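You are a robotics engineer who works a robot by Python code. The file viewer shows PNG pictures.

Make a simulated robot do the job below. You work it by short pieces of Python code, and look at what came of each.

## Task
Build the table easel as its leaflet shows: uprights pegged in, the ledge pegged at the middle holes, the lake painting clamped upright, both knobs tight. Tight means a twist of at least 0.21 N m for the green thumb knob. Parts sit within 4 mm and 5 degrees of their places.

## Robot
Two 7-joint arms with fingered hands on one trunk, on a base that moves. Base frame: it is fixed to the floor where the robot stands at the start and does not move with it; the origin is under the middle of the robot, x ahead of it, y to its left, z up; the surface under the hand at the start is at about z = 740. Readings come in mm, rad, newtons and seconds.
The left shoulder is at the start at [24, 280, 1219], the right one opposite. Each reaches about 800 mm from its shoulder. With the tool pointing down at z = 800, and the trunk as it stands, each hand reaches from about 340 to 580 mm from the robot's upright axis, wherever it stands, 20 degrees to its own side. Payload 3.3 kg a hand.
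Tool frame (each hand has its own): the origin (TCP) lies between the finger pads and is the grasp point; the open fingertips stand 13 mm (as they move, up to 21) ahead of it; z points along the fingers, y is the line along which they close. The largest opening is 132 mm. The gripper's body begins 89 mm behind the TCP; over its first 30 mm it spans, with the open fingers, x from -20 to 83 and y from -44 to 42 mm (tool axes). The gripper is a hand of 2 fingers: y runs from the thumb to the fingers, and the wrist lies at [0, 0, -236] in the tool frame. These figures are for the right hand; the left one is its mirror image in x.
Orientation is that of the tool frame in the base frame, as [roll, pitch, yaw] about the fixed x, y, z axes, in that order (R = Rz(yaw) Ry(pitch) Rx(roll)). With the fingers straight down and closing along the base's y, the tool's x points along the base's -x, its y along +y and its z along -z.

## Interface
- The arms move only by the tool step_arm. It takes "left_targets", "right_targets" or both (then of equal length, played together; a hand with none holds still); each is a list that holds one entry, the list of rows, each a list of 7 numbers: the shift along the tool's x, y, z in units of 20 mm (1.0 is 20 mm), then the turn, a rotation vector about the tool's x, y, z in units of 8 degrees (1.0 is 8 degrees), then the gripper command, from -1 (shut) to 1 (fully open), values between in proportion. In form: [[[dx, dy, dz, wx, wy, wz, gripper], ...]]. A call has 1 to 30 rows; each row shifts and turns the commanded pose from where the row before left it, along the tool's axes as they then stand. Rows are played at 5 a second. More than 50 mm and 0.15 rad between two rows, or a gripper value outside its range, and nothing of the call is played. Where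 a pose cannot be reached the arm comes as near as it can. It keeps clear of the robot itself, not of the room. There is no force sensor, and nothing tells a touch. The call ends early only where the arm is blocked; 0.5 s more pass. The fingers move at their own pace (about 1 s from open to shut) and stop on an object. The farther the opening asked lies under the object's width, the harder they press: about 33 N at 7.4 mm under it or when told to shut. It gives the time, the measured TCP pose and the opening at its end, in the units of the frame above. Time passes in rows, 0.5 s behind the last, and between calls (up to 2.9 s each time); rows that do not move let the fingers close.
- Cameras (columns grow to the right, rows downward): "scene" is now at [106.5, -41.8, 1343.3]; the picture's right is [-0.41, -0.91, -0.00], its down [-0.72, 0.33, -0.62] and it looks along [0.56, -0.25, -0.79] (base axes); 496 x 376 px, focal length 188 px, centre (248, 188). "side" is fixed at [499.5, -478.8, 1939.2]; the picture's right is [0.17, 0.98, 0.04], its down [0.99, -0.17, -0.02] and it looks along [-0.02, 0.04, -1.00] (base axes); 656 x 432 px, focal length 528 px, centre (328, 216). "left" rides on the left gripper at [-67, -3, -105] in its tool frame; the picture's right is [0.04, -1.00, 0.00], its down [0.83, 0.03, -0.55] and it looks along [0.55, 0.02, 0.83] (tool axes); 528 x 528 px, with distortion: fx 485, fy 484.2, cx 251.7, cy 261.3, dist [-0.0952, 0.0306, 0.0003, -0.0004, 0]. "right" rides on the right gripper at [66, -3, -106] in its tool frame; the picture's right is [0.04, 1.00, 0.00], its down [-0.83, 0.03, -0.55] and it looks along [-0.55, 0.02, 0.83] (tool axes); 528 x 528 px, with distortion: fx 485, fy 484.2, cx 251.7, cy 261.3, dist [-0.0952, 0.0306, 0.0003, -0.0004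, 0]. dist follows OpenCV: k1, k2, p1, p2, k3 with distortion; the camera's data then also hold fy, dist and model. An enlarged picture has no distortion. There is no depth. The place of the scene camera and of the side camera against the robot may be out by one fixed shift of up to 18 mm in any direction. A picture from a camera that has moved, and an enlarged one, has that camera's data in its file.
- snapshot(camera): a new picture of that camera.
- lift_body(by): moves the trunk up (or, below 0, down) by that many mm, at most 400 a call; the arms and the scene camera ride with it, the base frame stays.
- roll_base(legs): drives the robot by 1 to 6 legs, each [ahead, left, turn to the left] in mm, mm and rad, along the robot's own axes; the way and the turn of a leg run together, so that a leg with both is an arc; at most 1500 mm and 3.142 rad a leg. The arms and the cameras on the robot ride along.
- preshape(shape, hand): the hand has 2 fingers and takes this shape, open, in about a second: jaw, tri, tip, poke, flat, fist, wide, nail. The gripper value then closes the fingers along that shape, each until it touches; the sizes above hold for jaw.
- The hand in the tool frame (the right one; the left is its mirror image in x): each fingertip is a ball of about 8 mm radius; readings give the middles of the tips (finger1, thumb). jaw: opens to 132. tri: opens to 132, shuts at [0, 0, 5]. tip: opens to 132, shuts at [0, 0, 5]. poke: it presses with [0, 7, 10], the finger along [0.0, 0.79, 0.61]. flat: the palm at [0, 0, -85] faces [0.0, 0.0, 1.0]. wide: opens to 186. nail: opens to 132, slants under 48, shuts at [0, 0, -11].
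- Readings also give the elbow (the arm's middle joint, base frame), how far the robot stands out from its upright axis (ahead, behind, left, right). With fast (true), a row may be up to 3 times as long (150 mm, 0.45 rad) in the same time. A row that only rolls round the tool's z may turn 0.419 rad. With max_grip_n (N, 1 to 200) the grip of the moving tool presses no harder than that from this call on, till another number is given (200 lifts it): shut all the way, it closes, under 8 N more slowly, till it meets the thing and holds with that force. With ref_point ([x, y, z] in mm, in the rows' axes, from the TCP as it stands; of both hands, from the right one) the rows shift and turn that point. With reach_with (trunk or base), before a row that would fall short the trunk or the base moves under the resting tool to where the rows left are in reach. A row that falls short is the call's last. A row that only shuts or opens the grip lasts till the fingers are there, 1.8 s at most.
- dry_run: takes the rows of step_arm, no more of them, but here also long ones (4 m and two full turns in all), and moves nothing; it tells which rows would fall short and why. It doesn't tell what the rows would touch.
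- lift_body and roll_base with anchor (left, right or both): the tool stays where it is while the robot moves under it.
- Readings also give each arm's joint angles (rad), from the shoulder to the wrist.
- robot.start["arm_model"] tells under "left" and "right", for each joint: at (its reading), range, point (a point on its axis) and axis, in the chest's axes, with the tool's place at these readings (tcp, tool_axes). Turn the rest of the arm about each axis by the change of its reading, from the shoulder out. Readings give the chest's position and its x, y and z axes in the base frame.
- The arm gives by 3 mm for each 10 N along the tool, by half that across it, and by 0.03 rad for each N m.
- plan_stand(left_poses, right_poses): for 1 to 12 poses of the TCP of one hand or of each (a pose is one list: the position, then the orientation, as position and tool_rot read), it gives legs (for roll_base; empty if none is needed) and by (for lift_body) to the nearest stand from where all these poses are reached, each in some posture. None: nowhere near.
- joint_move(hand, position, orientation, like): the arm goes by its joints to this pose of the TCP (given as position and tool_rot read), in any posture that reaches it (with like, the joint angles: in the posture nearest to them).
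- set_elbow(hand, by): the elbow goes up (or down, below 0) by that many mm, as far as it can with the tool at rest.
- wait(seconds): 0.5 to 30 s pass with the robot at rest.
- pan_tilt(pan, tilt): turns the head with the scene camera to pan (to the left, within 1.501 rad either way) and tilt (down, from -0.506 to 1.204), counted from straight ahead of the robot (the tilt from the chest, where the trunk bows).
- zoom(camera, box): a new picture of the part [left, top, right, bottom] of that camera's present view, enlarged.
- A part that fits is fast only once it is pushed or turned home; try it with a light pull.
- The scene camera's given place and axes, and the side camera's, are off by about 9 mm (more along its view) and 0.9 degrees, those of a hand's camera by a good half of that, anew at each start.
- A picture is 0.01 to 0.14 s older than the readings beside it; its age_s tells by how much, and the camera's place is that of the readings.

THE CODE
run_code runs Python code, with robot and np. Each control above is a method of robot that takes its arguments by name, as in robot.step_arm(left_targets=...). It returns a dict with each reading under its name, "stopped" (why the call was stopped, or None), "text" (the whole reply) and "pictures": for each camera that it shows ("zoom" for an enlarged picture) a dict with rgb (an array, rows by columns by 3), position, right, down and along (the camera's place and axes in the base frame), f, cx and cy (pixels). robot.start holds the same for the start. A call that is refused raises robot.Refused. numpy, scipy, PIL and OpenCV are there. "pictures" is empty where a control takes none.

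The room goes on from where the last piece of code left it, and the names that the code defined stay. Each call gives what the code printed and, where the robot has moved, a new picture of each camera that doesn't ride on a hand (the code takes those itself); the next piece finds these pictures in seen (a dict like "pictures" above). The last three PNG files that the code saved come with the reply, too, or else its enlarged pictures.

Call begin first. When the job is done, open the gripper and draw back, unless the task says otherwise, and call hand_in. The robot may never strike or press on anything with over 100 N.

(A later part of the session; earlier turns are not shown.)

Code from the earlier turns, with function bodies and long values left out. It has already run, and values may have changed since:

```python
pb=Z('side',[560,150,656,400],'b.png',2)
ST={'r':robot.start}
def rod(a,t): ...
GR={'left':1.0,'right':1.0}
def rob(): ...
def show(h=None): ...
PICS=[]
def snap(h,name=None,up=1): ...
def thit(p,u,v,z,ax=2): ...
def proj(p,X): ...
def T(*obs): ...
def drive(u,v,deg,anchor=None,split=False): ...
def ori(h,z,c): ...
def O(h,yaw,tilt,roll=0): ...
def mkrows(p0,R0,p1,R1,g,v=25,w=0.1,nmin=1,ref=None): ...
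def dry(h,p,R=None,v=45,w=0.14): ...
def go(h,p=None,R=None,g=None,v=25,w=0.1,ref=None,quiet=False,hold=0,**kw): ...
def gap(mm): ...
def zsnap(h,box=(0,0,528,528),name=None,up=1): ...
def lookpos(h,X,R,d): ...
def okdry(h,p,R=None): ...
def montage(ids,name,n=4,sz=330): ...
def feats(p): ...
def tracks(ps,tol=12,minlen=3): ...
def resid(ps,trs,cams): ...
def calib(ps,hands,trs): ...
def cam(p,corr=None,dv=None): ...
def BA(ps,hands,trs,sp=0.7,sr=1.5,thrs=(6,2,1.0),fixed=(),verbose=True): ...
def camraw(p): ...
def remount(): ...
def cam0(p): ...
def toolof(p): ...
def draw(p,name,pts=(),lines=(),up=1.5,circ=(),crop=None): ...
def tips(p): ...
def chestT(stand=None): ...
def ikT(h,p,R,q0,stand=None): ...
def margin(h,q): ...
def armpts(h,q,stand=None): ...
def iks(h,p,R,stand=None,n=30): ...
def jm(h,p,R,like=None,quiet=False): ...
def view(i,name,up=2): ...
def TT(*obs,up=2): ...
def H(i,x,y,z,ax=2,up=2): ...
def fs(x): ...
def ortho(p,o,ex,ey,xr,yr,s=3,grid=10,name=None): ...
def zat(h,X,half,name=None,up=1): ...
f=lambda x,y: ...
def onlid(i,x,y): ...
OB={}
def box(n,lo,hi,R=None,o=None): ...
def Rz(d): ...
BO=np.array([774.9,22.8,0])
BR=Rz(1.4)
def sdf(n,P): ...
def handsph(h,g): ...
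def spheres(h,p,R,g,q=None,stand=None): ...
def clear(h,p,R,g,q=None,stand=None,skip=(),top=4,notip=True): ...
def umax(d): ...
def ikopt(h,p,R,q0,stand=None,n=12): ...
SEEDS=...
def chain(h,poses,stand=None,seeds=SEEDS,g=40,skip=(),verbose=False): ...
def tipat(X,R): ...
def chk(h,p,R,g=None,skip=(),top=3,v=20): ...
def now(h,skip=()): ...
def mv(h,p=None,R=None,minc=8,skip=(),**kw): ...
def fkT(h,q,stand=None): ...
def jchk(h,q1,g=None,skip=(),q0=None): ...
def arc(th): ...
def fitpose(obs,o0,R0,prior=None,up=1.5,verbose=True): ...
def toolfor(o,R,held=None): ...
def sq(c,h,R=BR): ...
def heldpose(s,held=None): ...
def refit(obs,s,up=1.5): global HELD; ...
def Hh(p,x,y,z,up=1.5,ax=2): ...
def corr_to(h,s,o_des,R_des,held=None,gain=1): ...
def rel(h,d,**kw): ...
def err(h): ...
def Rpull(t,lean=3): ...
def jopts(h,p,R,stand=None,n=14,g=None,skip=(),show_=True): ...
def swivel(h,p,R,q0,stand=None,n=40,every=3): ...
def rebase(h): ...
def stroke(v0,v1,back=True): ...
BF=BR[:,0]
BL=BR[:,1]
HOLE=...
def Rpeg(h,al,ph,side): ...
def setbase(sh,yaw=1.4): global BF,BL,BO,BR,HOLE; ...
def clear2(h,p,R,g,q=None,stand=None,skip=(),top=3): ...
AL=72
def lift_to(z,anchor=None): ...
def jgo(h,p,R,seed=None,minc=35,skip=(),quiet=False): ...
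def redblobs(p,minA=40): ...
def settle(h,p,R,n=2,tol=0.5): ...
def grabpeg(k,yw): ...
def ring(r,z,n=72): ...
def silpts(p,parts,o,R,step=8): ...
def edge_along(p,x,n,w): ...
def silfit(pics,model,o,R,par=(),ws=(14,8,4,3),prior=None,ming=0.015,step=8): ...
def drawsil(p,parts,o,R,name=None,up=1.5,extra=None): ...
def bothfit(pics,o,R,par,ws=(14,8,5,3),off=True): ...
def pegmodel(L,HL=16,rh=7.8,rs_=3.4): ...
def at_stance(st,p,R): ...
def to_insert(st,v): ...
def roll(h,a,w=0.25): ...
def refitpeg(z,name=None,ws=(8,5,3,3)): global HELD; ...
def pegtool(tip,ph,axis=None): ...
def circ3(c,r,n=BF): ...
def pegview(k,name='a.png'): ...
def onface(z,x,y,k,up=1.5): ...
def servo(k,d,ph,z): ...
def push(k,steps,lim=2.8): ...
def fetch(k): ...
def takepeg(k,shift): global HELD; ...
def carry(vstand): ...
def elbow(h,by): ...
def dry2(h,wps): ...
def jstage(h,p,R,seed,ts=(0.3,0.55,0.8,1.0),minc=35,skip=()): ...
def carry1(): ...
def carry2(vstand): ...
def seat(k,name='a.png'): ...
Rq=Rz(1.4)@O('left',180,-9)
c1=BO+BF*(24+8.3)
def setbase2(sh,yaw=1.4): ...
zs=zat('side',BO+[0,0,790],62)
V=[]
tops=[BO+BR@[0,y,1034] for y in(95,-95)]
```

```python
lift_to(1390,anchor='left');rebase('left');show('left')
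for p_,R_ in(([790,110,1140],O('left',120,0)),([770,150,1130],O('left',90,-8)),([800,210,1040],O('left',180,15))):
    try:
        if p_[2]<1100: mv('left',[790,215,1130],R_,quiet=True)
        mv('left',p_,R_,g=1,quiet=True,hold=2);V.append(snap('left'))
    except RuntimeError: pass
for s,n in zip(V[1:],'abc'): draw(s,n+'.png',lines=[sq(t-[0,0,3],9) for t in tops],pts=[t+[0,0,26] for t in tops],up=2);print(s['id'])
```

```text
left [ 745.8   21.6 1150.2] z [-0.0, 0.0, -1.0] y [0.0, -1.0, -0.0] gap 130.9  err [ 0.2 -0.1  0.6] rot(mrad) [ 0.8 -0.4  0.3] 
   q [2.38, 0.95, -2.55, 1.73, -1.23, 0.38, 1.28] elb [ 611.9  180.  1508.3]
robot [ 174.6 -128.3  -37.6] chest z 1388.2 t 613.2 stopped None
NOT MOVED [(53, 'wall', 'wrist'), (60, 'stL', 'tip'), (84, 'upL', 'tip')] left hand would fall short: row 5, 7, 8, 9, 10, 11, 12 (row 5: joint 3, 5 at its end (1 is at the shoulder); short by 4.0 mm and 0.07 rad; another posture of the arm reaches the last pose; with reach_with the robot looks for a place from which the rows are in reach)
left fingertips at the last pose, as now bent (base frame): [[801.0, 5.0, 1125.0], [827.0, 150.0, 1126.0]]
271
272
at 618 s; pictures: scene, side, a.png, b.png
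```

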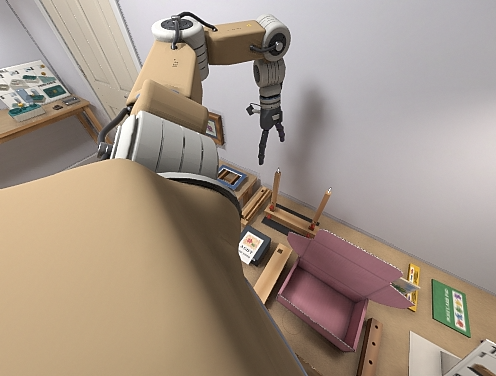

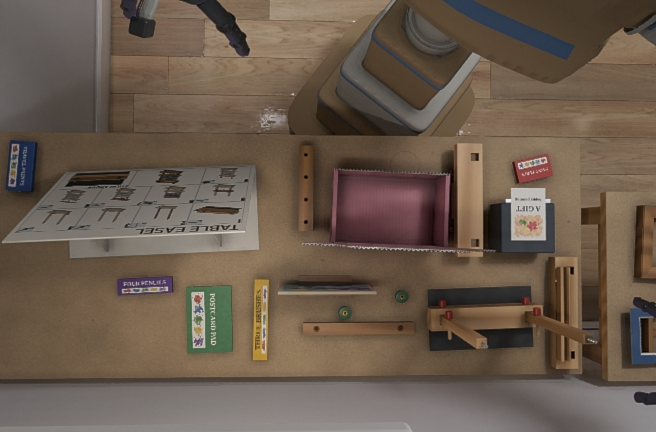

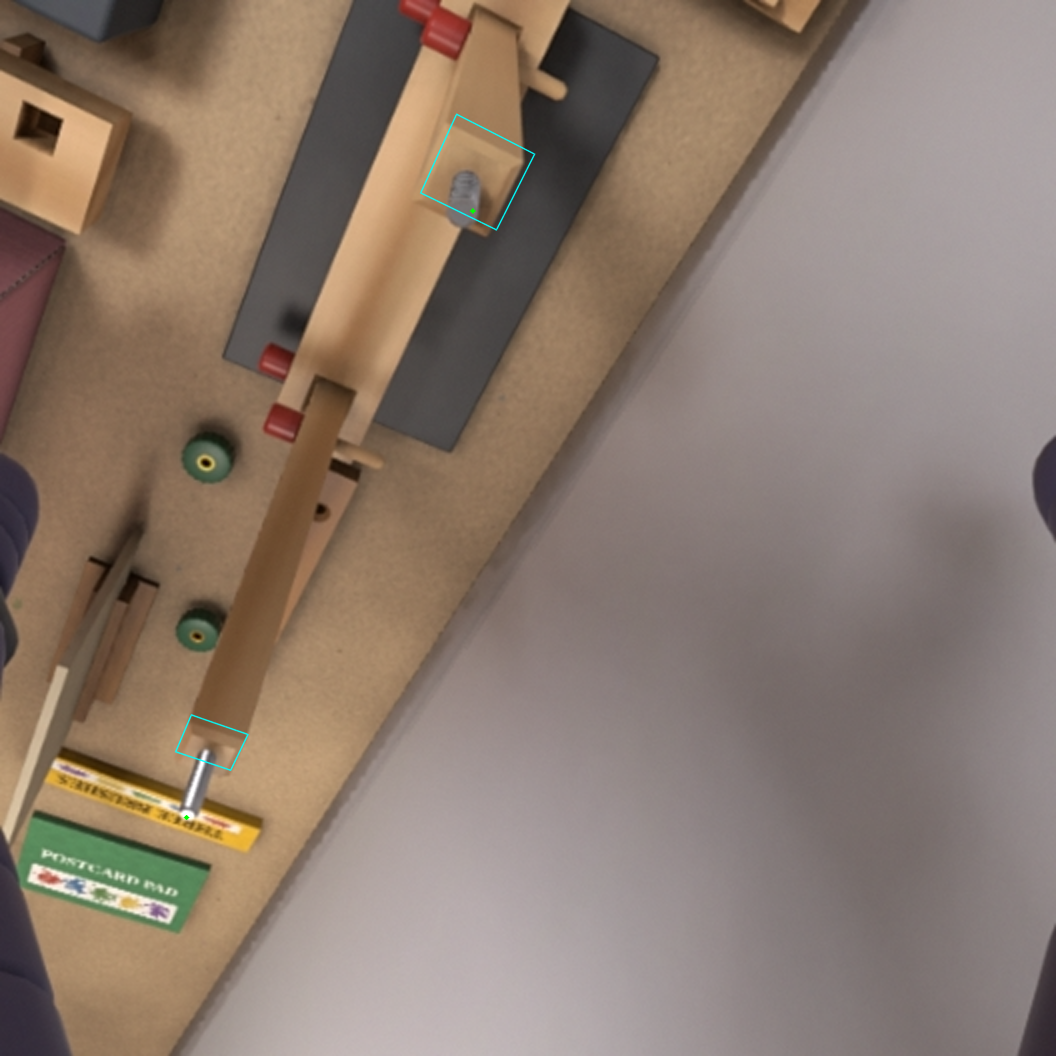

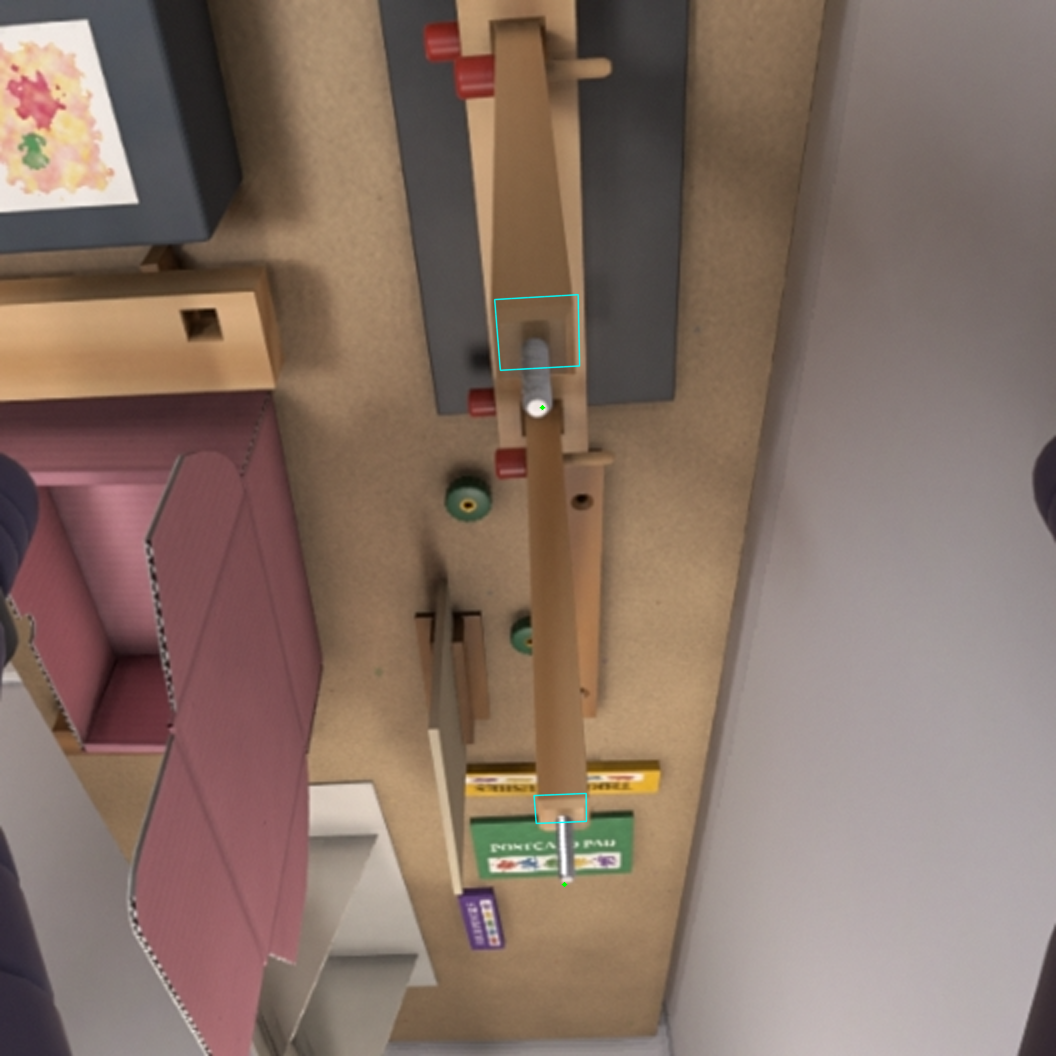

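```python
import inspect
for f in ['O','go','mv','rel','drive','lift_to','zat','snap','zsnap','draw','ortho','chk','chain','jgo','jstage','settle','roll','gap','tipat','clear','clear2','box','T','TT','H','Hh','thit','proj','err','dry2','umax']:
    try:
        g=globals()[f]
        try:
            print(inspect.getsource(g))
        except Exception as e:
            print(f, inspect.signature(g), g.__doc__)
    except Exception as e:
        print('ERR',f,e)
print(rob()); show('left'); show('right')
print({k:(v if not isinstance(v,(tuple,list)) else [np.round(x,1).tolist() if hasattr(x,'__len__') else x for x in v[:2]]) for k,v in OB.items()})
```

```text
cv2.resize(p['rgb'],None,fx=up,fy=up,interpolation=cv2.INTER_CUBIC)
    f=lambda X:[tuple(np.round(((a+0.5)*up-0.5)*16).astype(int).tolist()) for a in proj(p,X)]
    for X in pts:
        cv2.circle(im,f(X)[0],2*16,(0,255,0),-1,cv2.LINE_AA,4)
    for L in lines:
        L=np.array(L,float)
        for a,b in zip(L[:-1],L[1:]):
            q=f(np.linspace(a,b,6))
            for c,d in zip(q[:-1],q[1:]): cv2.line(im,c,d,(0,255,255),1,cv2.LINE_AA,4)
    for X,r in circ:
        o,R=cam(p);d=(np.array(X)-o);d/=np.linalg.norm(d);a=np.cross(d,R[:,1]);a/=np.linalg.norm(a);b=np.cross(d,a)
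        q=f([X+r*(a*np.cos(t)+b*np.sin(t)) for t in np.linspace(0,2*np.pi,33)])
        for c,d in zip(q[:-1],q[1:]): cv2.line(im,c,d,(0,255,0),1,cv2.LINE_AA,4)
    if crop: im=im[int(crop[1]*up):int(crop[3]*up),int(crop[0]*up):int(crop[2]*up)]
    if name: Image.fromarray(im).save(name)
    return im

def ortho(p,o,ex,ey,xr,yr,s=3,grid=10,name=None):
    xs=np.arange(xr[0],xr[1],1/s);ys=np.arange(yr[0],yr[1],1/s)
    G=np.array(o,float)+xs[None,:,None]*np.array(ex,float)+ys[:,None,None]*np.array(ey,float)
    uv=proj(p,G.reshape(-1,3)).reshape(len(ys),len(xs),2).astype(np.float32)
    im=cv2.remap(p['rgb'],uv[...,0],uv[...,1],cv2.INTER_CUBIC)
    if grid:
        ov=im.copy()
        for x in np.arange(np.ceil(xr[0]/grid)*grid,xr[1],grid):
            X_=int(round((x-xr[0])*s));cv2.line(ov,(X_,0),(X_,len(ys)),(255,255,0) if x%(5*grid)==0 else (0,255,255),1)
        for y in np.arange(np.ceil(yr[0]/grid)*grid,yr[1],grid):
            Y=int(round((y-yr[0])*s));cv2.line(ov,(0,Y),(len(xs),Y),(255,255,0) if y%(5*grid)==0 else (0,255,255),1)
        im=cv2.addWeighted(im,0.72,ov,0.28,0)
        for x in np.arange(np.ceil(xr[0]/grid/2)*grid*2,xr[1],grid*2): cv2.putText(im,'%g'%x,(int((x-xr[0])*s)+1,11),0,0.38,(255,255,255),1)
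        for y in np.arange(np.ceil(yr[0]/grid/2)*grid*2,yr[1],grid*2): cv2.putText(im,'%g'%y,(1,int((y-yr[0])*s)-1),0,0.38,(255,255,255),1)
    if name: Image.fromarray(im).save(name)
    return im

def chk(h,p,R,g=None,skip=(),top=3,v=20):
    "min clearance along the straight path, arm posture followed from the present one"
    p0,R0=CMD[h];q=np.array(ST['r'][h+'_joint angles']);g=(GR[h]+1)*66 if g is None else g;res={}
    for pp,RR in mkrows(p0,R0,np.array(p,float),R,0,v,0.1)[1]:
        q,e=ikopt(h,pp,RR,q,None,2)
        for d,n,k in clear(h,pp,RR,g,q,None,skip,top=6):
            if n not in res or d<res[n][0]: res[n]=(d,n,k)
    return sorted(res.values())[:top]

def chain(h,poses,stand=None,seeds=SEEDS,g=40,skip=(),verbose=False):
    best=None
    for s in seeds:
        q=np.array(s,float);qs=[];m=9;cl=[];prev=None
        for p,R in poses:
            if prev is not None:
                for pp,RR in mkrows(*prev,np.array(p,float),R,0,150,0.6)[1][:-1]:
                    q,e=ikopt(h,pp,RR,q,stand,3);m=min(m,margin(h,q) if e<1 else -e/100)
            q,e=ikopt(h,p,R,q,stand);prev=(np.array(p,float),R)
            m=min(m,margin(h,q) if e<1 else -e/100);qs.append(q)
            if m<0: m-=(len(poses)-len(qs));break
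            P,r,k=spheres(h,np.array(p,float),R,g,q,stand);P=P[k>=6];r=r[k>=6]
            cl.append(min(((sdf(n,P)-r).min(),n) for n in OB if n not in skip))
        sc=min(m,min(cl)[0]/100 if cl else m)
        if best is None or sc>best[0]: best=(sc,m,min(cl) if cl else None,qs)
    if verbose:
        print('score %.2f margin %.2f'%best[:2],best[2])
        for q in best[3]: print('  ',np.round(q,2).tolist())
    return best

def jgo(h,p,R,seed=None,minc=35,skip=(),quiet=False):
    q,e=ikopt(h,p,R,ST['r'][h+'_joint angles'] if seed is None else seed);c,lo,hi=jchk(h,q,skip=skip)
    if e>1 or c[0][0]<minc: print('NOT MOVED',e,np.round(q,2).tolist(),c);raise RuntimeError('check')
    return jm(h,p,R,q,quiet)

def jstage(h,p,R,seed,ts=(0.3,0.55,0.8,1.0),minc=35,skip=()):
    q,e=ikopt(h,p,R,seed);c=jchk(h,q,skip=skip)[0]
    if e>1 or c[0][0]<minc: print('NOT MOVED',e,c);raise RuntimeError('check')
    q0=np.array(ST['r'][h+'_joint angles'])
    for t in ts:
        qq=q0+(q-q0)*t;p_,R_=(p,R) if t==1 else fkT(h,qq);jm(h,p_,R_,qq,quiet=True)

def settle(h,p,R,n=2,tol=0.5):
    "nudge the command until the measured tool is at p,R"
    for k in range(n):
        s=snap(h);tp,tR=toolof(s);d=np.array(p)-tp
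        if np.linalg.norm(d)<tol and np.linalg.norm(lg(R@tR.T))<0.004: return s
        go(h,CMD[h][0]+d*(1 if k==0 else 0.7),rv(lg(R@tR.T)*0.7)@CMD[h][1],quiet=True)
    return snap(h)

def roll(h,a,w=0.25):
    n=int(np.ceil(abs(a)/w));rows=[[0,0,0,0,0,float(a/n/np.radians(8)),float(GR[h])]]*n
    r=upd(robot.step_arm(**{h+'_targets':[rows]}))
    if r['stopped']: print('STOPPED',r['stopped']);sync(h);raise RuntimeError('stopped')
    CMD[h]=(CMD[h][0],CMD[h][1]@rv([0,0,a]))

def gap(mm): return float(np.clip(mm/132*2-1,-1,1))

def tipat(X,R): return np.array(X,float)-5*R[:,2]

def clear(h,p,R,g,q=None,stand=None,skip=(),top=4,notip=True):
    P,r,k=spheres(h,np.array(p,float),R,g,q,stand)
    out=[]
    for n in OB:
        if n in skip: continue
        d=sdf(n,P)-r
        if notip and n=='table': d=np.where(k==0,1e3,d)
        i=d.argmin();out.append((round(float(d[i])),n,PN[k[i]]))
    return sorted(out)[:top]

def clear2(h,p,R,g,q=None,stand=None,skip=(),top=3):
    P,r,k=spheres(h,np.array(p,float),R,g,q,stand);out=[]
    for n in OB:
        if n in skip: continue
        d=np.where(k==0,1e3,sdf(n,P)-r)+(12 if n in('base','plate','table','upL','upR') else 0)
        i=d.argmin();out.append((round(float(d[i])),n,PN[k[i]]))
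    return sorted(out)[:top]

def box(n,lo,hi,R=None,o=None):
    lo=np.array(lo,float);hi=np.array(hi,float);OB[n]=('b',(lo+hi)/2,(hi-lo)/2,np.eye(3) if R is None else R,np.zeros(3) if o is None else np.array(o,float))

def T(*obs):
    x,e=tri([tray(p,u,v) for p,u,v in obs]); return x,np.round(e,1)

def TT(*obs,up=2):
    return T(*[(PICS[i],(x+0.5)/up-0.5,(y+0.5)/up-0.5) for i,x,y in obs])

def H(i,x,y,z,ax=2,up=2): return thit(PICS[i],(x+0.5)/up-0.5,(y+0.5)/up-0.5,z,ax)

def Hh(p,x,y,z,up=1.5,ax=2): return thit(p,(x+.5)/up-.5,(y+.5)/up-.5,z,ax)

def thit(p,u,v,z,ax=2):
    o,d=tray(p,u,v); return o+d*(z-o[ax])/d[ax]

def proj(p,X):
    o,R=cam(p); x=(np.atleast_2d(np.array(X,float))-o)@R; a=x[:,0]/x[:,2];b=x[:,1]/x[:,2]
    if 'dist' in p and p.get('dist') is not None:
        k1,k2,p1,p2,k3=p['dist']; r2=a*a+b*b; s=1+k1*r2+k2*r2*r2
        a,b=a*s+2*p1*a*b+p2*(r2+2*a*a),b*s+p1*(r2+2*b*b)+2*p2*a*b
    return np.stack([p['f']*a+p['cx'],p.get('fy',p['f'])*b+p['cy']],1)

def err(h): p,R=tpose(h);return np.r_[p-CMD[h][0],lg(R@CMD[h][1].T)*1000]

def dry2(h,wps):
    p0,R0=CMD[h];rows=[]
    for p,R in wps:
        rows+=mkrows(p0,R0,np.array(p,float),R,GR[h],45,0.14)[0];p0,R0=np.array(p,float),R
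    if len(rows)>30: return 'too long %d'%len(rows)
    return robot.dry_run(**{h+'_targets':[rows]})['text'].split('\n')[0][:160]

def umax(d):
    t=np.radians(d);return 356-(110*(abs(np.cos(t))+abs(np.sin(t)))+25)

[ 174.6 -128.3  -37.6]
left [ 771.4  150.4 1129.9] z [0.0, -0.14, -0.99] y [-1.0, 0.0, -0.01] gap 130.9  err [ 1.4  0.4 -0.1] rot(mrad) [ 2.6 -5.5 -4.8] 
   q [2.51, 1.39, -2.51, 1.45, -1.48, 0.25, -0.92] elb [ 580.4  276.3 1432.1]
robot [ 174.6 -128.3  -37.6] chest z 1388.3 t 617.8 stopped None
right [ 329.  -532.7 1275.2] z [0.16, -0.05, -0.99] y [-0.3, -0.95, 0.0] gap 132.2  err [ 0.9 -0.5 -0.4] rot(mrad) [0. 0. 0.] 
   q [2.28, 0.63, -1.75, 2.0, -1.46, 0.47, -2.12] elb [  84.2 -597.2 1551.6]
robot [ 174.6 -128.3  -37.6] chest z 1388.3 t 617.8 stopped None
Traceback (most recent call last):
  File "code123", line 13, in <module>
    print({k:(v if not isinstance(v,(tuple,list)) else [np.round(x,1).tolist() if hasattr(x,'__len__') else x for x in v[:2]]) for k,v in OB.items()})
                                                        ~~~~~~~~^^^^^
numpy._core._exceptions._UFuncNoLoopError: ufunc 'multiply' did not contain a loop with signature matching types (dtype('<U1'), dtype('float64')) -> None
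at 618 s; pictures: none, as the robot has not moved
```

```python
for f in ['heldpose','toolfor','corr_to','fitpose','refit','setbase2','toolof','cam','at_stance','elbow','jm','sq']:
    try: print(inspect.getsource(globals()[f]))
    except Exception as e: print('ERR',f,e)
for k,v in OB.items(): print(k,v[0],np.round(v[1],1).tolist(),np.round(v[2],1).tolist() if hasattr(v[2],'__len__') else v[2], np.round(v[4],1).tolist() if len(v)>4 else '')
print(TT((269,955,388),(271,461,214),(272,537,407)))
print(TT((269,113,435),(271,187,816),(272,567,879)))
print(BO,BF,BL)
```

```text
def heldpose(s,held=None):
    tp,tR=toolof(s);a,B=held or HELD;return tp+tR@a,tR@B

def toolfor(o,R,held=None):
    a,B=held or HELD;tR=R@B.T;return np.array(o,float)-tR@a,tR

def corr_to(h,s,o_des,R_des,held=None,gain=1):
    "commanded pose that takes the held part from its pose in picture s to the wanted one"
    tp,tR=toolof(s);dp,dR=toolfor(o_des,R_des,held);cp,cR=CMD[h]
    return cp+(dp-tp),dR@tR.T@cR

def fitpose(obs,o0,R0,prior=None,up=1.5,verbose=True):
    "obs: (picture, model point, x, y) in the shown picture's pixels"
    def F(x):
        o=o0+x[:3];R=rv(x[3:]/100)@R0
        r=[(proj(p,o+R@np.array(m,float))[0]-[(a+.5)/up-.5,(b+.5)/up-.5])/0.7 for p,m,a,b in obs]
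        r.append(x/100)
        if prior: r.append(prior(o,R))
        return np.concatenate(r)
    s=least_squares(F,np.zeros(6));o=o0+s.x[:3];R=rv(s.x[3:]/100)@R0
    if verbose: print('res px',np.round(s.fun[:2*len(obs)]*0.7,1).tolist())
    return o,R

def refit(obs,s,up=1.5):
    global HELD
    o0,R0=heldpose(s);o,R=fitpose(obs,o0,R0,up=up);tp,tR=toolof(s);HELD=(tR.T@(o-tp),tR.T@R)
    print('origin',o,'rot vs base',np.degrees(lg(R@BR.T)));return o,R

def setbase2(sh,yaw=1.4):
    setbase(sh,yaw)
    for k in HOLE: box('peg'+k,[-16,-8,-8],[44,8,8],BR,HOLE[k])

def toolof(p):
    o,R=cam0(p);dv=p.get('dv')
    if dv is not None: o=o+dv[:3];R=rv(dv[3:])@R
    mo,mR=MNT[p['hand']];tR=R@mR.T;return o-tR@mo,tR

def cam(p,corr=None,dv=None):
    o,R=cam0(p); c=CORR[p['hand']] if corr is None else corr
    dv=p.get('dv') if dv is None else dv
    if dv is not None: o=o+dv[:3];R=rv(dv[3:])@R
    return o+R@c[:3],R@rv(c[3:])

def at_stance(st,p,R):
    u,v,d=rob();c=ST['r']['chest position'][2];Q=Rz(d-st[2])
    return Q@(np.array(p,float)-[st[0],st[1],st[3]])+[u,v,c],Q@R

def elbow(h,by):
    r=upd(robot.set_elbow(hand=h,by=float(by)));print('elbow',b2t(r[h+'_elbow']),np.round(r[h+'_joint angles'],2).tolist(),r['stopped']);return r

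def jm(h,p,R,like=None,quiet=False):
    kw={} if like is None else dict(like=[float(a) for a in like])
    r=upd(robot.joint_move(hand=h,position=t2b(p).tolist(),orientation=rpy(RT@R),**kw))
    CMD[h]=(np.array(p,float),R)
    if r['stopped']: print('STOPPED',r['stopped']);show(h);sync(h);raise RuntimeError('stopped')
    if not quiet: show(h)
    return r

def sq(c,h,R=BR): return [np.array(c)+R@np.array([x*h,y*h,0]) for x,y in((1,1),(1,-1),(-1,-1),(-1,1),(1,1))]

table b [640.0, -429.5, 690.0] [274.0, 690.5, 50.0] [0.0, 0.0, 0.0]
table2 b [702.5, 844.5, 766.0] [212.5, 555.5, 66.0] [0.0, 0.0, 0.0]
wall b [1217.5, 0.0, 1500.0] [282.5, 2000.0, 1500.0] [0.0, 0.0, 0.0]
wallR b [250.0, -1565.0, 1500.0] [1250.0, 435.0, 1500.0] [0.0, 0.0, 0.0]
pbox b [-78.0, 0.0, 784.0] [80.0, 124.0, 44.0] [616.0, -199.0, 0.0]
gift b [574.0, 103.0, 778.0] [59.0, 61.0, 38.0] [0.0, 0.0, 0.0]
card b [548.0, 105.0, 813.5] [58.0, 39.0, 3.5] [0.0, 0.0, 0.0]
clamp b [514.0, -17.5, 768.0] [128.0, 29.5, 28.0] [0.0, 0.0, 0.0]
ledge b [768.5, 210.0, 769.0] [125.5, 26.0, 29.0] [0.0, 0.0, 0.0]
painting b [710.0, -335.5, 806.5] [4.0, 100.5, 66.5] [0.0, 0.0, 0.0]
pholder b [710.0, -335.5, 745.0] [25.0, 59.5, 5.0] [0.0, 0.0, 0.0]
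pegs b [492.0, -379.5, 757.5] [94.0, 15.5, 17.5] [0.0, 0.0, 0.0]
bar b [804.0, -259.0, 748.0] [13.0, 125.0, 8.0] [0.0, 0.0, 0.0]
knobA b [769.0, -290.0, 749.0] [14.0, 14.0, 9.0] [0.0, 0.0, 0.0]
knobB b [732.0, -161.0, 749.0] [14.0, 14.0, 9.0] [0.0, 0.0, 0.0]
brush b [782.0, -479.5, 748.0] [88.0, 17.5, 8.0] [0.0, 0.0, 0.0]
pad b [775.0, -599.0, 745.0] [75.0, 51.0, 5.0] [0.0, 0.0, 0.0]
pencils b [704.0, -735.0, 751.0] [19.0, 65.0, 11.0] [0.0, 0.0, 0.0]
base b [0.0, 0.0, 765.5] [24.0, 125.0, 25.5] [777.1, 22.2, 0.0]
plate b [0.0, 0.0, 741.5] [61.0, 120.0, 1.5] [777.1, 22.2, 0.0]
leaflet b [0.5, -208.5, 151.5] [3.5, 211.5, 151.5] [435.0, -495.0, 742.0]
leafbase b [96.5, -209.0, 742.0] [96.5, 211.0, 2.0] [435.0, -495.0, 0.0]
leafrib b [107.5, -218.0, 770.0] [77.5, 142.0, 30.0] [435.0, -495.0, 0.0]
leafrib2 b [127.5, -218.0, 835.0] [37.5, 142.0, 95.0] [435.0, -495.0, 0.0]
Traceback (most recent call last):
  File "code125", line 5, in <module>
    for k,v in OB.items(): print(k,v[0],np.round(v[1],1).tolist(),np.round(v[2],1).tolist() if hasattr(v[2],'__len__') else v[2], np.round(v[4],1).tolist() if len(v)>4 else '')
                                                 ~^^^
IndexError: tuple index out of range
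at 618 s; pictures: none, as the robot has not moved
```

```python
print(list(OB.keys()))
print(TT((269,955,388),(271,461,214),(272,537,407)))
print(TT((269,113,435),(271,187,816),(272,567,879)))
print(BO,BF,BL)
import os
print(sorted(os.listdir('.'))[:200])
print(len(PICS))
s=zat('side',[770,110,770],70,'a.png',1.5)
```

```text
['table', 'table2', 'wall', 'wallR', 'pbox', 'gift', 'card', 'clamp', 'ledge', 'painting', 'pholder', 'pegs', 'bar', 'knobA', 'knobB', 'brush', 'pad', 'pencils', 'base', 'plate', 'leaflet', 'leafbase', 'leafrib', 'leafrib2', 'lid', 'upL', 'stL', 'upR', 'stR', 'pegbL', 'pegbR', 'peguL', 'peguR']
(array([ 773.5,  115.7, 1058.3]), array([0.3, 0.5, 0.4]))
(array([ 779.9,  -71.2, 1059.7]), array([0.4, 1. , 0.8]))
[777.1  22.2   0. ] [1. 0. 0.] [-0.  1.  0.]
['.link', '.mark', '.new', '.shown', 'a.png', 'b.png', 'c.png', 'now.json', 'pics', 'printed.txt']
273
at 618 s; pictures: a.png
```

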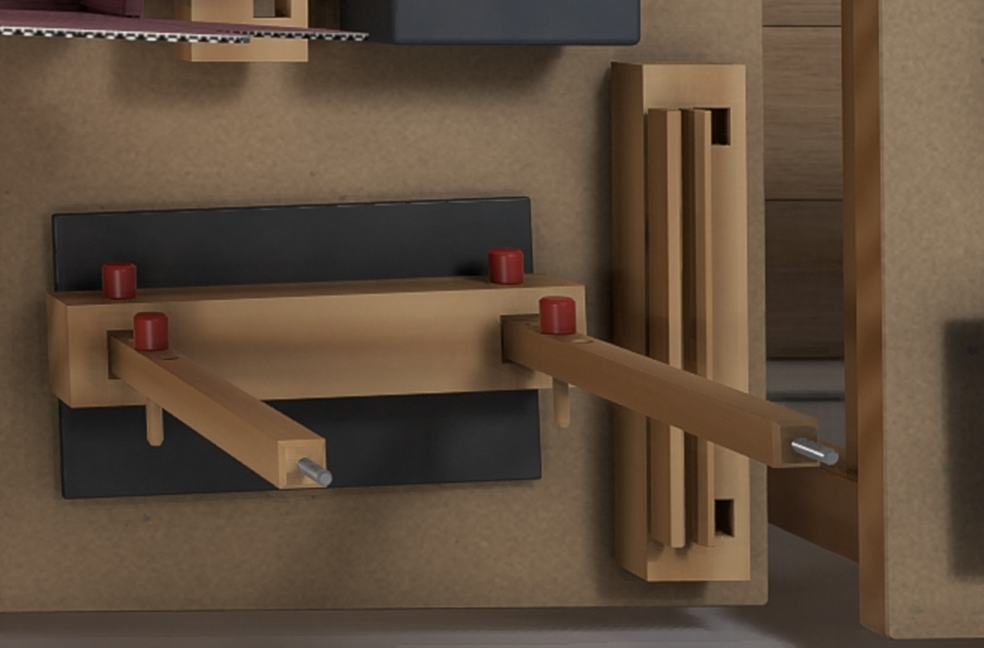

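```python
STL=np.array([773.5,115.7,1058.3]);STR=np.array([779.9,-71.2,1059.7])
import time
t0=time.time()
tl=7
poses=[([769,210,880],O('left',180,tl)),([769,210,764],O('left',180,tl)),([769,210,950],O('left',180,tl)),([769,180,1110],O('left',180,tl)),([765,22,1110],O('left',91.5,tl)),([765,22,1030],O('left',91.5,tl)),([765,22,861],O('left',91.5,tl))]
q0=np.array(ST['r']['left_joint angles'])
for st in [(175,-128,-37.6),(176,-70,-30),(176,-70,-45),(176,-170,-30)]:
    for cz in (1280,1330,1390):
        b=chain('left',poses,stand=(*st,cz),seeds=[q0],g=55,skip=('ledge','upL','upR','stL','stR','base','plate'))
        print(st,cz,'score %.2f margin %.2f'%b[:2],b[2],[round(margin('left',q),2) for q in b[3]])
print(time.time()-t0)
```

```text
(175, -128, -37.6) 1280 score -4.02 margin -4.02 (np.float64(80.00638490446408), 'wall') [0.25, 0.51, 0.04, 0.03]
(175, -128, -37.6) 1330 score -3.62 margin -3.62 (np.float64(80.1579715036894), 'wall') [0.39, 0.12, 0.19, 0.03]
(175, -128, -37.6) 1390 score -5.41 margin -5.41 (np.float64(80.64441890184787), 'wall') [0.54, 0.03]
(176, -70, -30) 1280 score -3.22 margin -3.22 (np.float64(81.79815725513822), 'wall') [0.29, 0.19, 0.16, 0.03]
(176, -70, -30) 1330 score -5.21 margin -5.21 (np.float64(81.33660213436815), 'wall') [0.38, 0.03]
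(176, -70, -30) 1390 score -5.53 margin -5.53 (np.float64(83.07450198375977), 'wall') [0.23, 0.03]
(176, -70, -45) 1280 score -0.23 margin -0.23 (np.float64(75.59125578235523), 'wall') [0.22, 0.6, 0.56, 0.23, 0.1, 0.19, 0.03]
(176, -70, -45) 1330 score -3.85 margin -3.85 (np.float64(74.88746851502344), 'wall') [0.41, 0.63, 0.14, 0.03]
(176, -70, -45) 1390 score -5.15 margin -5.15 (np.float64(80.92661692968193), 'wall') [0.58, 0.08]
(176, -170, -30) 1280 score -5.03 margin -5.03 (np.float64(79.20612613521371), 'wall') [0.3, 0.03]
(176, -170, -30) 1330 score -5.34 margin -5.34 (np.float64(79.98262990095145), 'wall') [0.24, 0.03]
(176, -170, -30) 1390 score -6.01 margin -6.01 None [0.03]
0.47771191596984863
at 618 s; pictures: none, as the robot has not moved
```

```python
print(SEEDS)
am=robot.start['arm_model']['left']
print(am if not isinstance(am,dict) else {k:(v if k!='joints' else [j['range'] for j in v]) for k,v in am.items()})
for st in [(176,-70,-45,1280),(176,-70,-45,1330),(175,-128,-37.6,1330)]:
    print(st);chain('left',poses,stand=st,g=55,skip=('ledge','upL','upR','stL','stR','base','plate'),verbose=True)
```

```text
[[1.8, 0.5, -1.8, 1.5, -1.0, 0, 0], [1.8, 0.5, -1.8, 1.5, -1.0, 0, -2], [1.8, 0.5, -1.8, 1.5, -1.0, 0, 2], [0.6, 0.3, -0.3, 1.2, 0, -1, -2], [0.6, 0.3, -0.3, 1.2, 0, -1, 0], [0.6, 0.3, -0.3, 1.2, 0, -1, 2], [0.5, 1.5, -1, 1.2, -0.5, -0.5, 0]]
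{'at': [2.16211, -0.18134, -1.53851, 1.61007, -1.46102, 0.55467, -1.30882], 'range': [[-1.15192, 2.96706], [-0.40143, 2.56563], [-2.56563, 2.56563], [0.03491, 2.51327], [-1.46608, 1.46608], [-2.00713, 2.00713], [-3.00197, 3.00197]], 'point': [[16.2, 216.6, 0.5], [16.2, 282.7, 0.3], [87.4, 267.0, 48.5], [248.7, 202.7, 158.8], [232.1, 3.3, 155.8], [269.6, -6.6, 96.6], [271.0, -6.8, 41.6]], 'axis': [[0.0, -1.0, 0.002], [-0.5601, 0.0017, 0.8284], [-0.8148, 0.1792, -0.5513], [0.555, -0.0335, -0.8312], [-0.8076, 0.2178, -0.548], [0.2589, 0.9659, 0.0022], [-0.0251, 0.0044, 0.9997]], 'slides': [False, False, False, False, False, False, False], 'tcp': [275.6, -7.6, -139.7], 'tool_axes': [[-0.9997, -0.0001, -0.0251], [0.0, 1.0, -0.0044], [0.0251, -0.0044, -0.9997]]}
(176, -70, -45, 1280)
score -0.23 margin -0.23 (np.float64(75.56721430193852), 'wall')
   [1.41, 1.47, -1.85, 1.29, -1.25, 0.17, 0.62]
   [0.93, 1.21, -1.78, 0.96, -0.87, 0.31, 0.63]
   [-0.45, 2.01, -0.36, 1.54, -0.81, 0.51, 0.93]
   [-0.2, 2.33, -0.36, 1.57, -1.04, 0.84, 0.9]
   [-0.56, 2.47, 0.28, 1.66, -1.17, 0.66, -0.17]
   [-0.75, 2.37, 0.34, 1.71, -1.06, 0.47, -0.08]
   [-1.12, 2.54, 0.02, 1.68, -0.38, 0.26, 0.16]
(176, -70, -45, 1330)
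score -3.85 margin -3.85 (np.float64(74.80170966052151), 'wall')
   [1.17, 1.38, -1.81, 1.19, -1.06, 0.22, 0.63]
   [0.82, 1.02, -1.88, 0.67, -0.71, 0.47, 0.67]
   [1.5, 1.49, -1.85, 1.32, -1.33, 0.15, 0.61]
   [2.44, 1.36, -2.54, 1.51, -1.44, 0.23, 0.86]
(175, -128, -37.6, 1330)
score -3.62 margin -3.62 (np.float64(80.15437003085526), 'wall')
   [1.29, 1.18, -1.99, 0.89, -1.07, 0.37, 0.46]
   [0.83, 0.78, -2.44, 0.27, -0.25, 0.89, 1.05]
   [1.64, 1.29, -2.11, 1.06, -1.28, 0.29, 0.44]
   [2.2, 1.06, -2.54, 1.07, -1.44, 0.52, 0.52]
at 618 s; pictures: none, as the robot has not moved
```

```python
SK=('ledge','upL','upR','stL','stR','base','plate')
seed=[1.5,1.4,-1.85,1.3,-1.2,0.2,0.6]
pk=[([769,210,900],O('left',180,tl)),([769,210,764],O('left',180,tl))]
hi=[([769,210,1000],O('left',180,tl)),([769,200,1105],O('left',180,tl)),([765,22,1105],O('left',91.5,tl)),([765,22,1030],O('left',91.5,tl)),([765,22,861],O('left',91.5,tl))]
for st in [(175,-128,-37.6),(176,-70,-30),(176,-70,-45),(176,-100,-45),(178,-70,-55)]:
    for cz in (1280,1330):
        b=chain('left',pk,stand=(*st,cz),seeds=[seed],g=55,skip=SK)
        print(st,cz,'pick %.2f'%b[1],[round(margin('left',q),2) for q in b[3]])
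    for cz in (1390,1430,1470):
        b=chain('left',hi,stand=(*st,cz),seeds=[seed,[2.2,1.4,-2.2,1.4,-1.3,0.2,0.6]],g=55,skip=SK)
        print(st,cz,'   hi %.2f'%b[1],[round(margin('left',q),2) for q in b[3]],np.round(b[3][-1],2).tolist())
```

```text
(175, -128, -37.6) 1280 pick 0.19 [0.19, 0.51]
(175, -128, -37.6) 1330 pick 0.12 [0.34, 0.12]
(175, -128, -37.6) 1390    hi -3.08 [0.22, 0.03] [2.21, 1.24, -2.54, 1.15, -1.44, 0.38, 0.48]
(175, -128, -37.6) 1430    hi 0.03 [0.34, 0.03, 0.19, 0.29, 0.55] [1.05, 0.55, -1.99, 0.59, -0.9, 0.18, -0.67]
(175, -128, -37.6) 1470    hi -0.01 [0.45, 0.14, 0.23, 0.34, 0.03] [0.91, 0.33, -2.54, 0.23, -0.52, 0.63, -0.27]
(176, -70, -30) 1280 pick 0.20 [0.26, 0.2]
(176, -70, -30) 1330 pick -0.20 [0.34, 0.03]
(176, -70, -30) 1390    hi -0.06 [0.27, 0.09, 0.21, 0.27, 0.03] [1.2, 0.16, -2.54, 0.4, -0.78, 0.6, -0.33]
(176, -70, -30) 1430    hi -0.31 [0.34, 0.16, 0.23, 0.29, 0.03] [1.15, 0.18, -2.54, 0.46, -0.65, 0.54, -0.23]
(176, -70, -30) 1470    hi -0.53 [0.43, 0.24, 0.27, 0.33, 0.03] [1.11, 0.19, -2.54, 0.51, -0.55, 0.49, -0.16]
(176, -70, -45) 1280 pick 0.14 [0.14, 0.6]
(176, -70, -45) 1330 pick 0.34 [0.34, 0.63]
(176, -70, -45) 1390    hi -1.25 [0.18, 0.47, 0.21, 0.08, 0.03] [-1.12, 2.54, 0.05, 1.81, -0.42, 0.08, 0.21]
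(176, -70, -45) 1430    hi -1.08 [0.34, 0.54, 0.19, 0.03] [-1.12, 2.54, 0.06, 1.64, -0.44, 0.31, 0.14]
(176, -70, -45) 1470    hi 0.08 [0.47, 0.08, 0.22, 0.34, 0.4] [0.94, 0.46, -2.16, 0.44, -0.73, 0.35, -0.44]
(176, -100, -45) 1280 pick 0.13 [0.13, 0.62]
(176, -100, -45) 1330 pick 0.34 [0.34, 0.57]
(176, -100, -45) 1390    hi -1.38 [0.17, 0.47, 0.27, 0.14, 0.03] [-1.12, 2.45, -0.16, 1.63, -0.28, 0.34, 0.09]
(176, -100, -45) 1430    hi -1.80 [0.34, 0.55, 0.26, 0.03, 0.03] [-1.12, 2.39, -0.17, 1.62, -0.31, 0.34, 0.04]
(176, -100, -45) 1470    hi 0.06 [0.49, 0.06, 0.2, 0.33, 0.51] [0.92, 0.58, -1.98, 0.54, -0.78, 0.21, -0.57]
(178, -70, -55) 1280 pick 0.65 [0.65, 0.84]
(178, -70, -55) 1330 pick 0.81 [0.81, 0.88]
(178, -70, -55) 1390    hi -1.14 [0.68, 0.43, 0.39, 0.36, 0.03] [-1.12, 2.19, -0.15, 1.65, -0.38, 0.21, 0.03]
(178, -70, -55) 1430    hi -1.42 [0.8, 0.52, 0.45, 0.17, 0.03] [-1.12, 2.28, -0.3, 1.68, -0.18, 0.22, 0.17]
(178, -70, -55) 1470    hi -1.13 [0.8, 0.61, 0.34, 0.03] [-1.12, 2.33, -0.12, 1.73, -0.33, 0.17, 0.14]
at 618 s; pictures: none, as the robot has not moved
```

```python
print(umax(-45))
drive(175,-100,-45);print(rob());rebase('left');show('left')
GR['left']=gap(64)
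mv('left',[769,222,1110],O('left',110,-8),g=gap(64))
print(chk('left',[769,222,980],O('left',180,0)),dry2('left',[([769,222,980],O('left',180,0))]))
```

```text
175.43650813895957
[172.8 -95.4 -44.9]
left [ 801.2   95.1 1131. ] z [-0.01, -0.13, -0.99] y [-0.99, 0.13, -0.0] gap 130.9  err [-0.9  0.2  0.4] rot(mrad) [-0.9 -0.3  0.8] 
   q [2.5, 1.39, -2.51, 1.46, -1.48, 0.25, -0.91] elb [ 629.5  246.  1433.1]
robot [172.8 -95.4 -44.9] chest z 1390.4 t 619.0 stopped None
NOT MOVED [(55, 'stL', 'tip'), (70, 'wall', 'finger'), (78, 'upL', 'tip')] left hand would fall short: row 1, 2, 3, 4 (row 1: joint 3, 5 at its end (1 is at the shoulder); short by 31.0 mm and 0.105 rad; another posture of the arm reaches the last pose; with reach_with the robot looks for a place from which the rows are in reach)
left fingertips at the last pose, as now bent (base frame): [[722.0, 77.0, 1104.0], [868.0, 103.0, 1105.0]]
Traceback (most recent call last):
  File "code130", line 5, in <module>
    mv('left',[769,222,1110],O('left',110,-8),g=gap(64))
    ~~^^^^^^^^^^^^^^^^^^^^^^^^^^^^^^^^^^^^^^^^^^^^^^^^^^
  File "code34", line 15, in mv
    if c[0][0]<minc or not ok: print('NOT MOVED',c,tx[:400]);raise RuntimeError('check')
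                                                             ^^^^^^^^^^^^^^^^^^^^^^^^^^^
RuntimeError: check
at 619 s; pictures: scene, side
```

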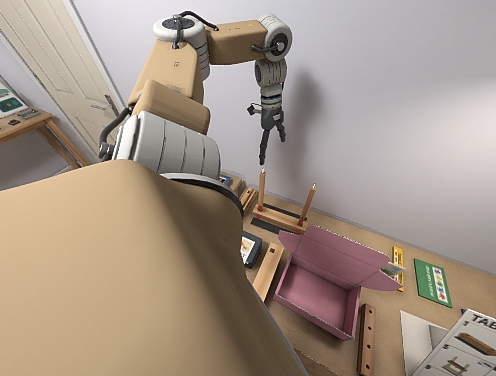

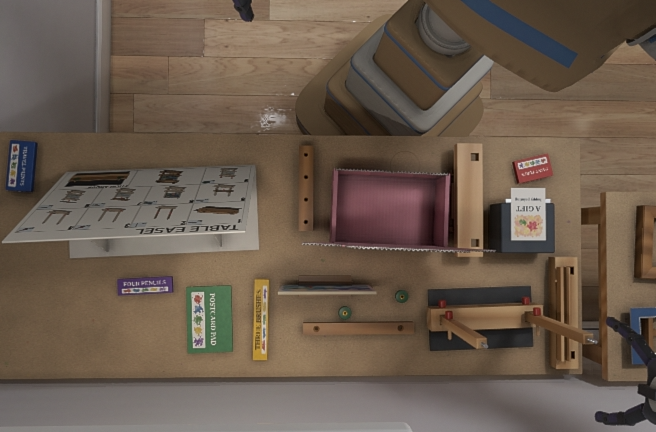

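```python
lift_to(1460,anchor='left');rebase('left');show('left')
print(dry2('left',[([769,222,1110],O('left',110,-8)),([769,222,1000],O('left',180,0)),([769,215,900],O('left',180,7))]))
print(chk('left',[769,222,1110],O('left',110,-8)))
```

```text
left [ 802.    97.7 1128.3] z [-0.01, -0.13, -0.99] y [-0.99, 0.13, -0.0] gap 130.9  err [-0.5 -0.  -0.5] rot(mrad) [ 0.5 -0.4  0.2] 
   q [2.27, 1.4, -2.54, 1.46, -1.21, 0.24, -0.88] elb [ 630.5  244.5 1482.2]
robot [172.8 -95.5 -44.9] chest z 1458.4 t 620.6 stopped None
every row is in reach
[(54, 'stL', 'tip'), (69, 'wall', 'finger'), (77, 'upL', 'tip')]
at 621 s; pictures: scene, side
```

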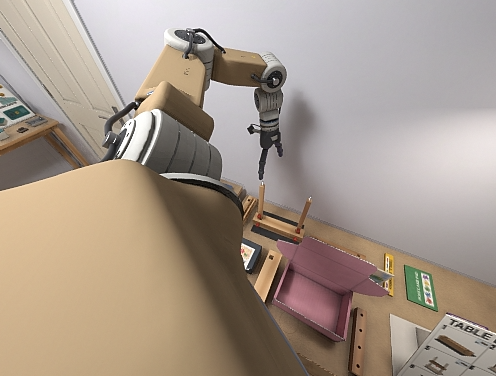

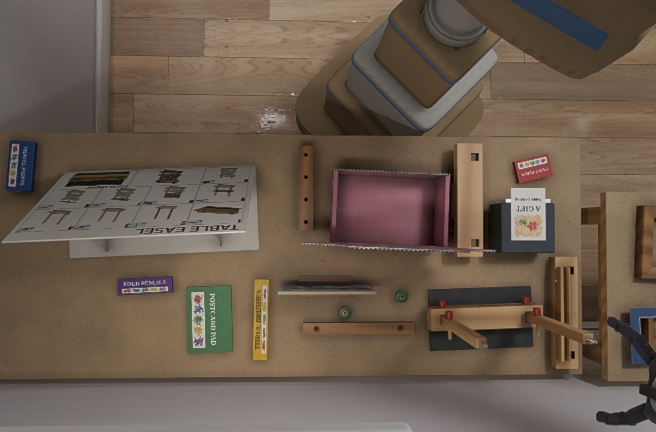

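```python
mv('left',[769,225,1110],O('left',110,-8),g=gap(64),quiet=True)
mv('left',[769,225,1000],O('left',180,0),quiet=True)
mv('left',[740,215,900],O('left',180,7))
pa=snap('left','a.png',2);print(pa['id'])
mv('left',[790,215,880],O('left',180,20))
pb=snap('left','b.png',2);print(pb['id'])
```

```text
left [739.  213.7 901. ] z [-0.12, 0.0, -0.99] y [-0.0, -1.0, -0.0] gap 64.0  err [-1.  -1.3  1. ] rot(mrad) [ 0.6  2.8 -2.4] 
   q [0.96, 1.18, -2.19, 1.0, -0.47, 0.4, 0.86] elb [ 636.7  203.4 1366.3]
robot [172.8 -95.5 -44.9] chest z 1456.2 t 627.2 stopped None
   path [(27, 'upL', 'finger'), (36, 'stL', 'finger'), (63, 'table2', 'tip')] now [(26, 'upL', 'finger'), (51, 'stL', 'palm'), (65, 'table2', 'tip')]
276
NOT MOVED [(21, 'upL', 'finger'), (22, 'wall', 'wrist'), (47, 'table2', 'tip')] left hand would fall short: row 2 (row 2: the arm is stretched; short by 27.0 mm and 0.105 rad; the last pose is in reach with the trunk moved by -200.0 mm; with reach_with the robot looks for a place from which the rows are in reach)
left fingertips at the last pose, as now bent (base frame): [[806.0, 39.0, 877.0], [819.0, 119.0, 877.0]]
Traceback (most recent call last):
  File "code132", line 6, in <module>
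    mv('left',[790,215,880],O('left',180,20))
    ~~^^^^^^^^^^^^^^^^^^^^^^^^^^^^^^^^^^^^^^^
  File "code34", line 15, in mv
    if c[0][0]<minc or not ok: print('NOT MOVED',c,tx[:400]);raise RuntimeError('check')
                                                             ^^^^^^^^^^^^^^^^^^^^^^^^^^^
RuntimeError: check
at 627 s; pictures: scene, side, a.png
```

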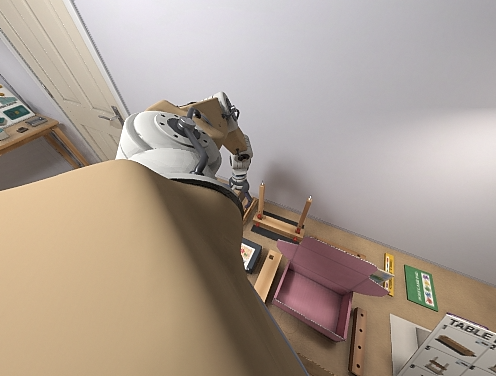

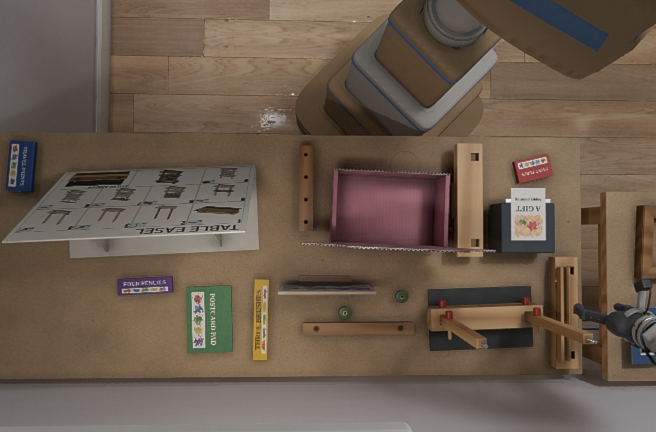

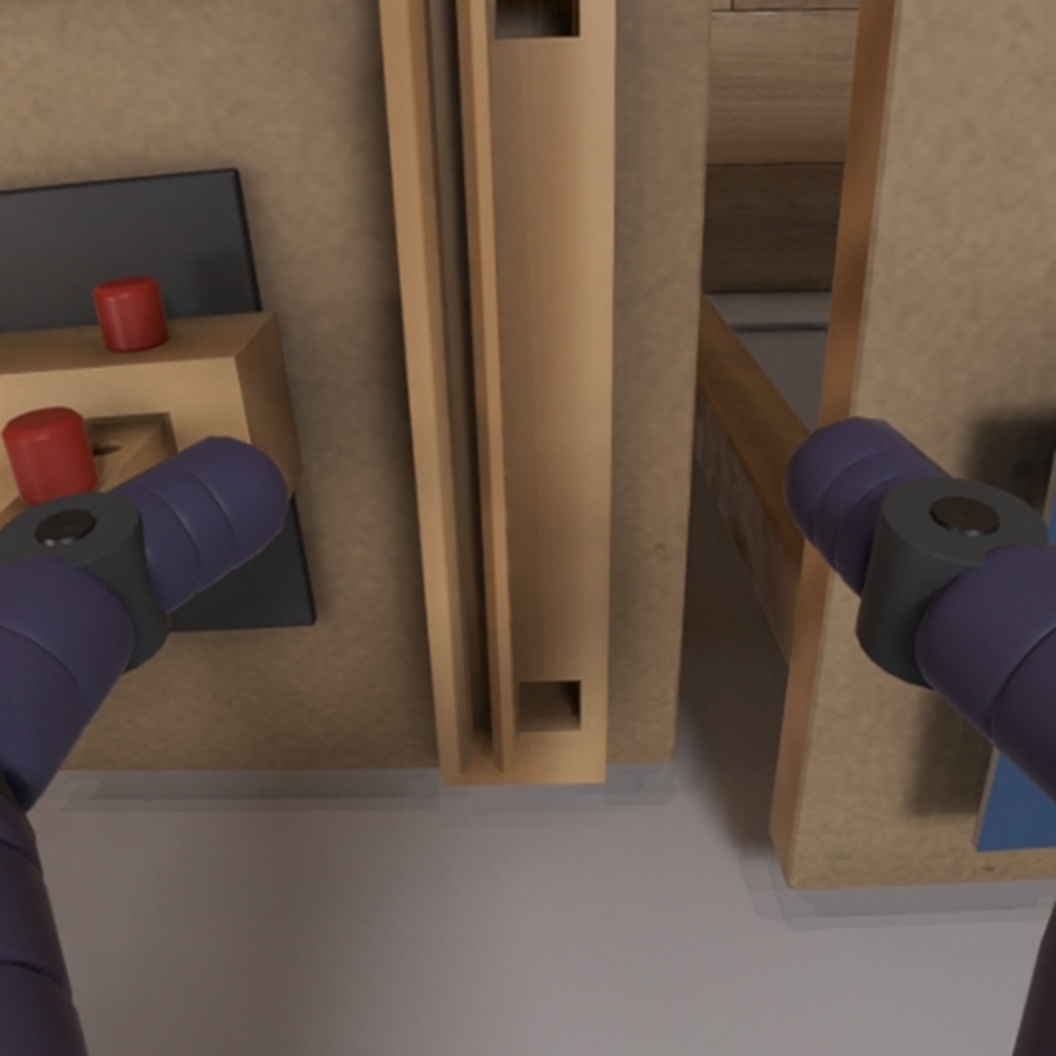

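```python
lift_to(1335,anchor='left');rebase('left');show('left')
mv('left',[690,225,880],O('left',180,12))
pb=snap('left','b.png',2);print(pb['id'])
mv('left',[800,225,860],O('left',180,0))
pc=snap('left','c.png',2);print(pc['id'])
for nm,pt in dict(n1=(495,38),n2=(580,36),f1=(519,682),f2=(581,680),f3=(580,730),f4=(519,732),e1=(443,785),e2=(605,781)).items(): print(nm,H(276,*pt,771))
```

```text
left [739.9 214.2 900.4] z [-0.12, 0.0, -0.99] y [-0.0, -1.0, -0.0] gap 64.0  err [ 0.5  0.4 -0.6] rot(mrad) [-0.2  0.9 -0.1] 
   q [1.4, 1.54, -2.03, 1.38, -1.05, 0.18, 0.64] elb [ 612.6  272.2 1318.4]
robot [172.8 -95.5 -44.9] chest z 1335.2 t 629.7 stopped None
left [689.9 225.5 878.5] z [-0.21, 0.0, -0.98] y [0.0, -1.0, -0.0] gap 64.0  err [-0.1  0.5 -1.5] rot(mrad) [ 0.4 -2.4  0.6] 
   q [1.31, 1.57, -2.08, 1.46, -0.96, 0.21, 0.69] elb [ 606.4  276.3 1316.8]
robot [172.8 -95.5 -44.9] chest z 1335.2 t 630.8 stopped None
   path [(39, 'upL', 'finger'), (41, 'table2', 'tip'), (60, 'stL', 'palm')] now [(40, 'table2', 'tip'), (67, 'ledge', 'tip'), (67, 'stL', 'wrist')]
278
left [798.4 226.  861.4] z [0.0, -0.0, -1.0] y [0.0, -1.0, 0.0] gap 64.0  err [-1.6  1.   1.4] rot(mrad) [-3.6 -0.   3.7] 
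   q [1.22, 1.38, -2.07, 1.09, -0.76, 0.29, 0.64] elb [ 634.5  239.7 1296. ]
robot [172.8 -95.5 -44.9] chest z 1335.2 t 632.4 stopped None
   path [(25, 'table2', 'tip'), (31, 'upL', 'finger'), (49, 'ledge', 'tip')] now [(25, 'table2', 'tip'), (34, 'upL', 'finger'), (50, 'ledge', 'tip')]
279
n1 [683.2 209.  771. ]
n2 [683.4 227.9 771. ]
f1 [855.9 209.2 771. ]
f2 [855.7 227.6 771. ]
f3 [874.3 227.3 771. ]
f4 [874.5 208.7 771. ]
e1 [895.  184.1 771. ]
e2 [894.8 235.2 771. ]
at 632 s; pictures: scene, side, b.png, c.png
```

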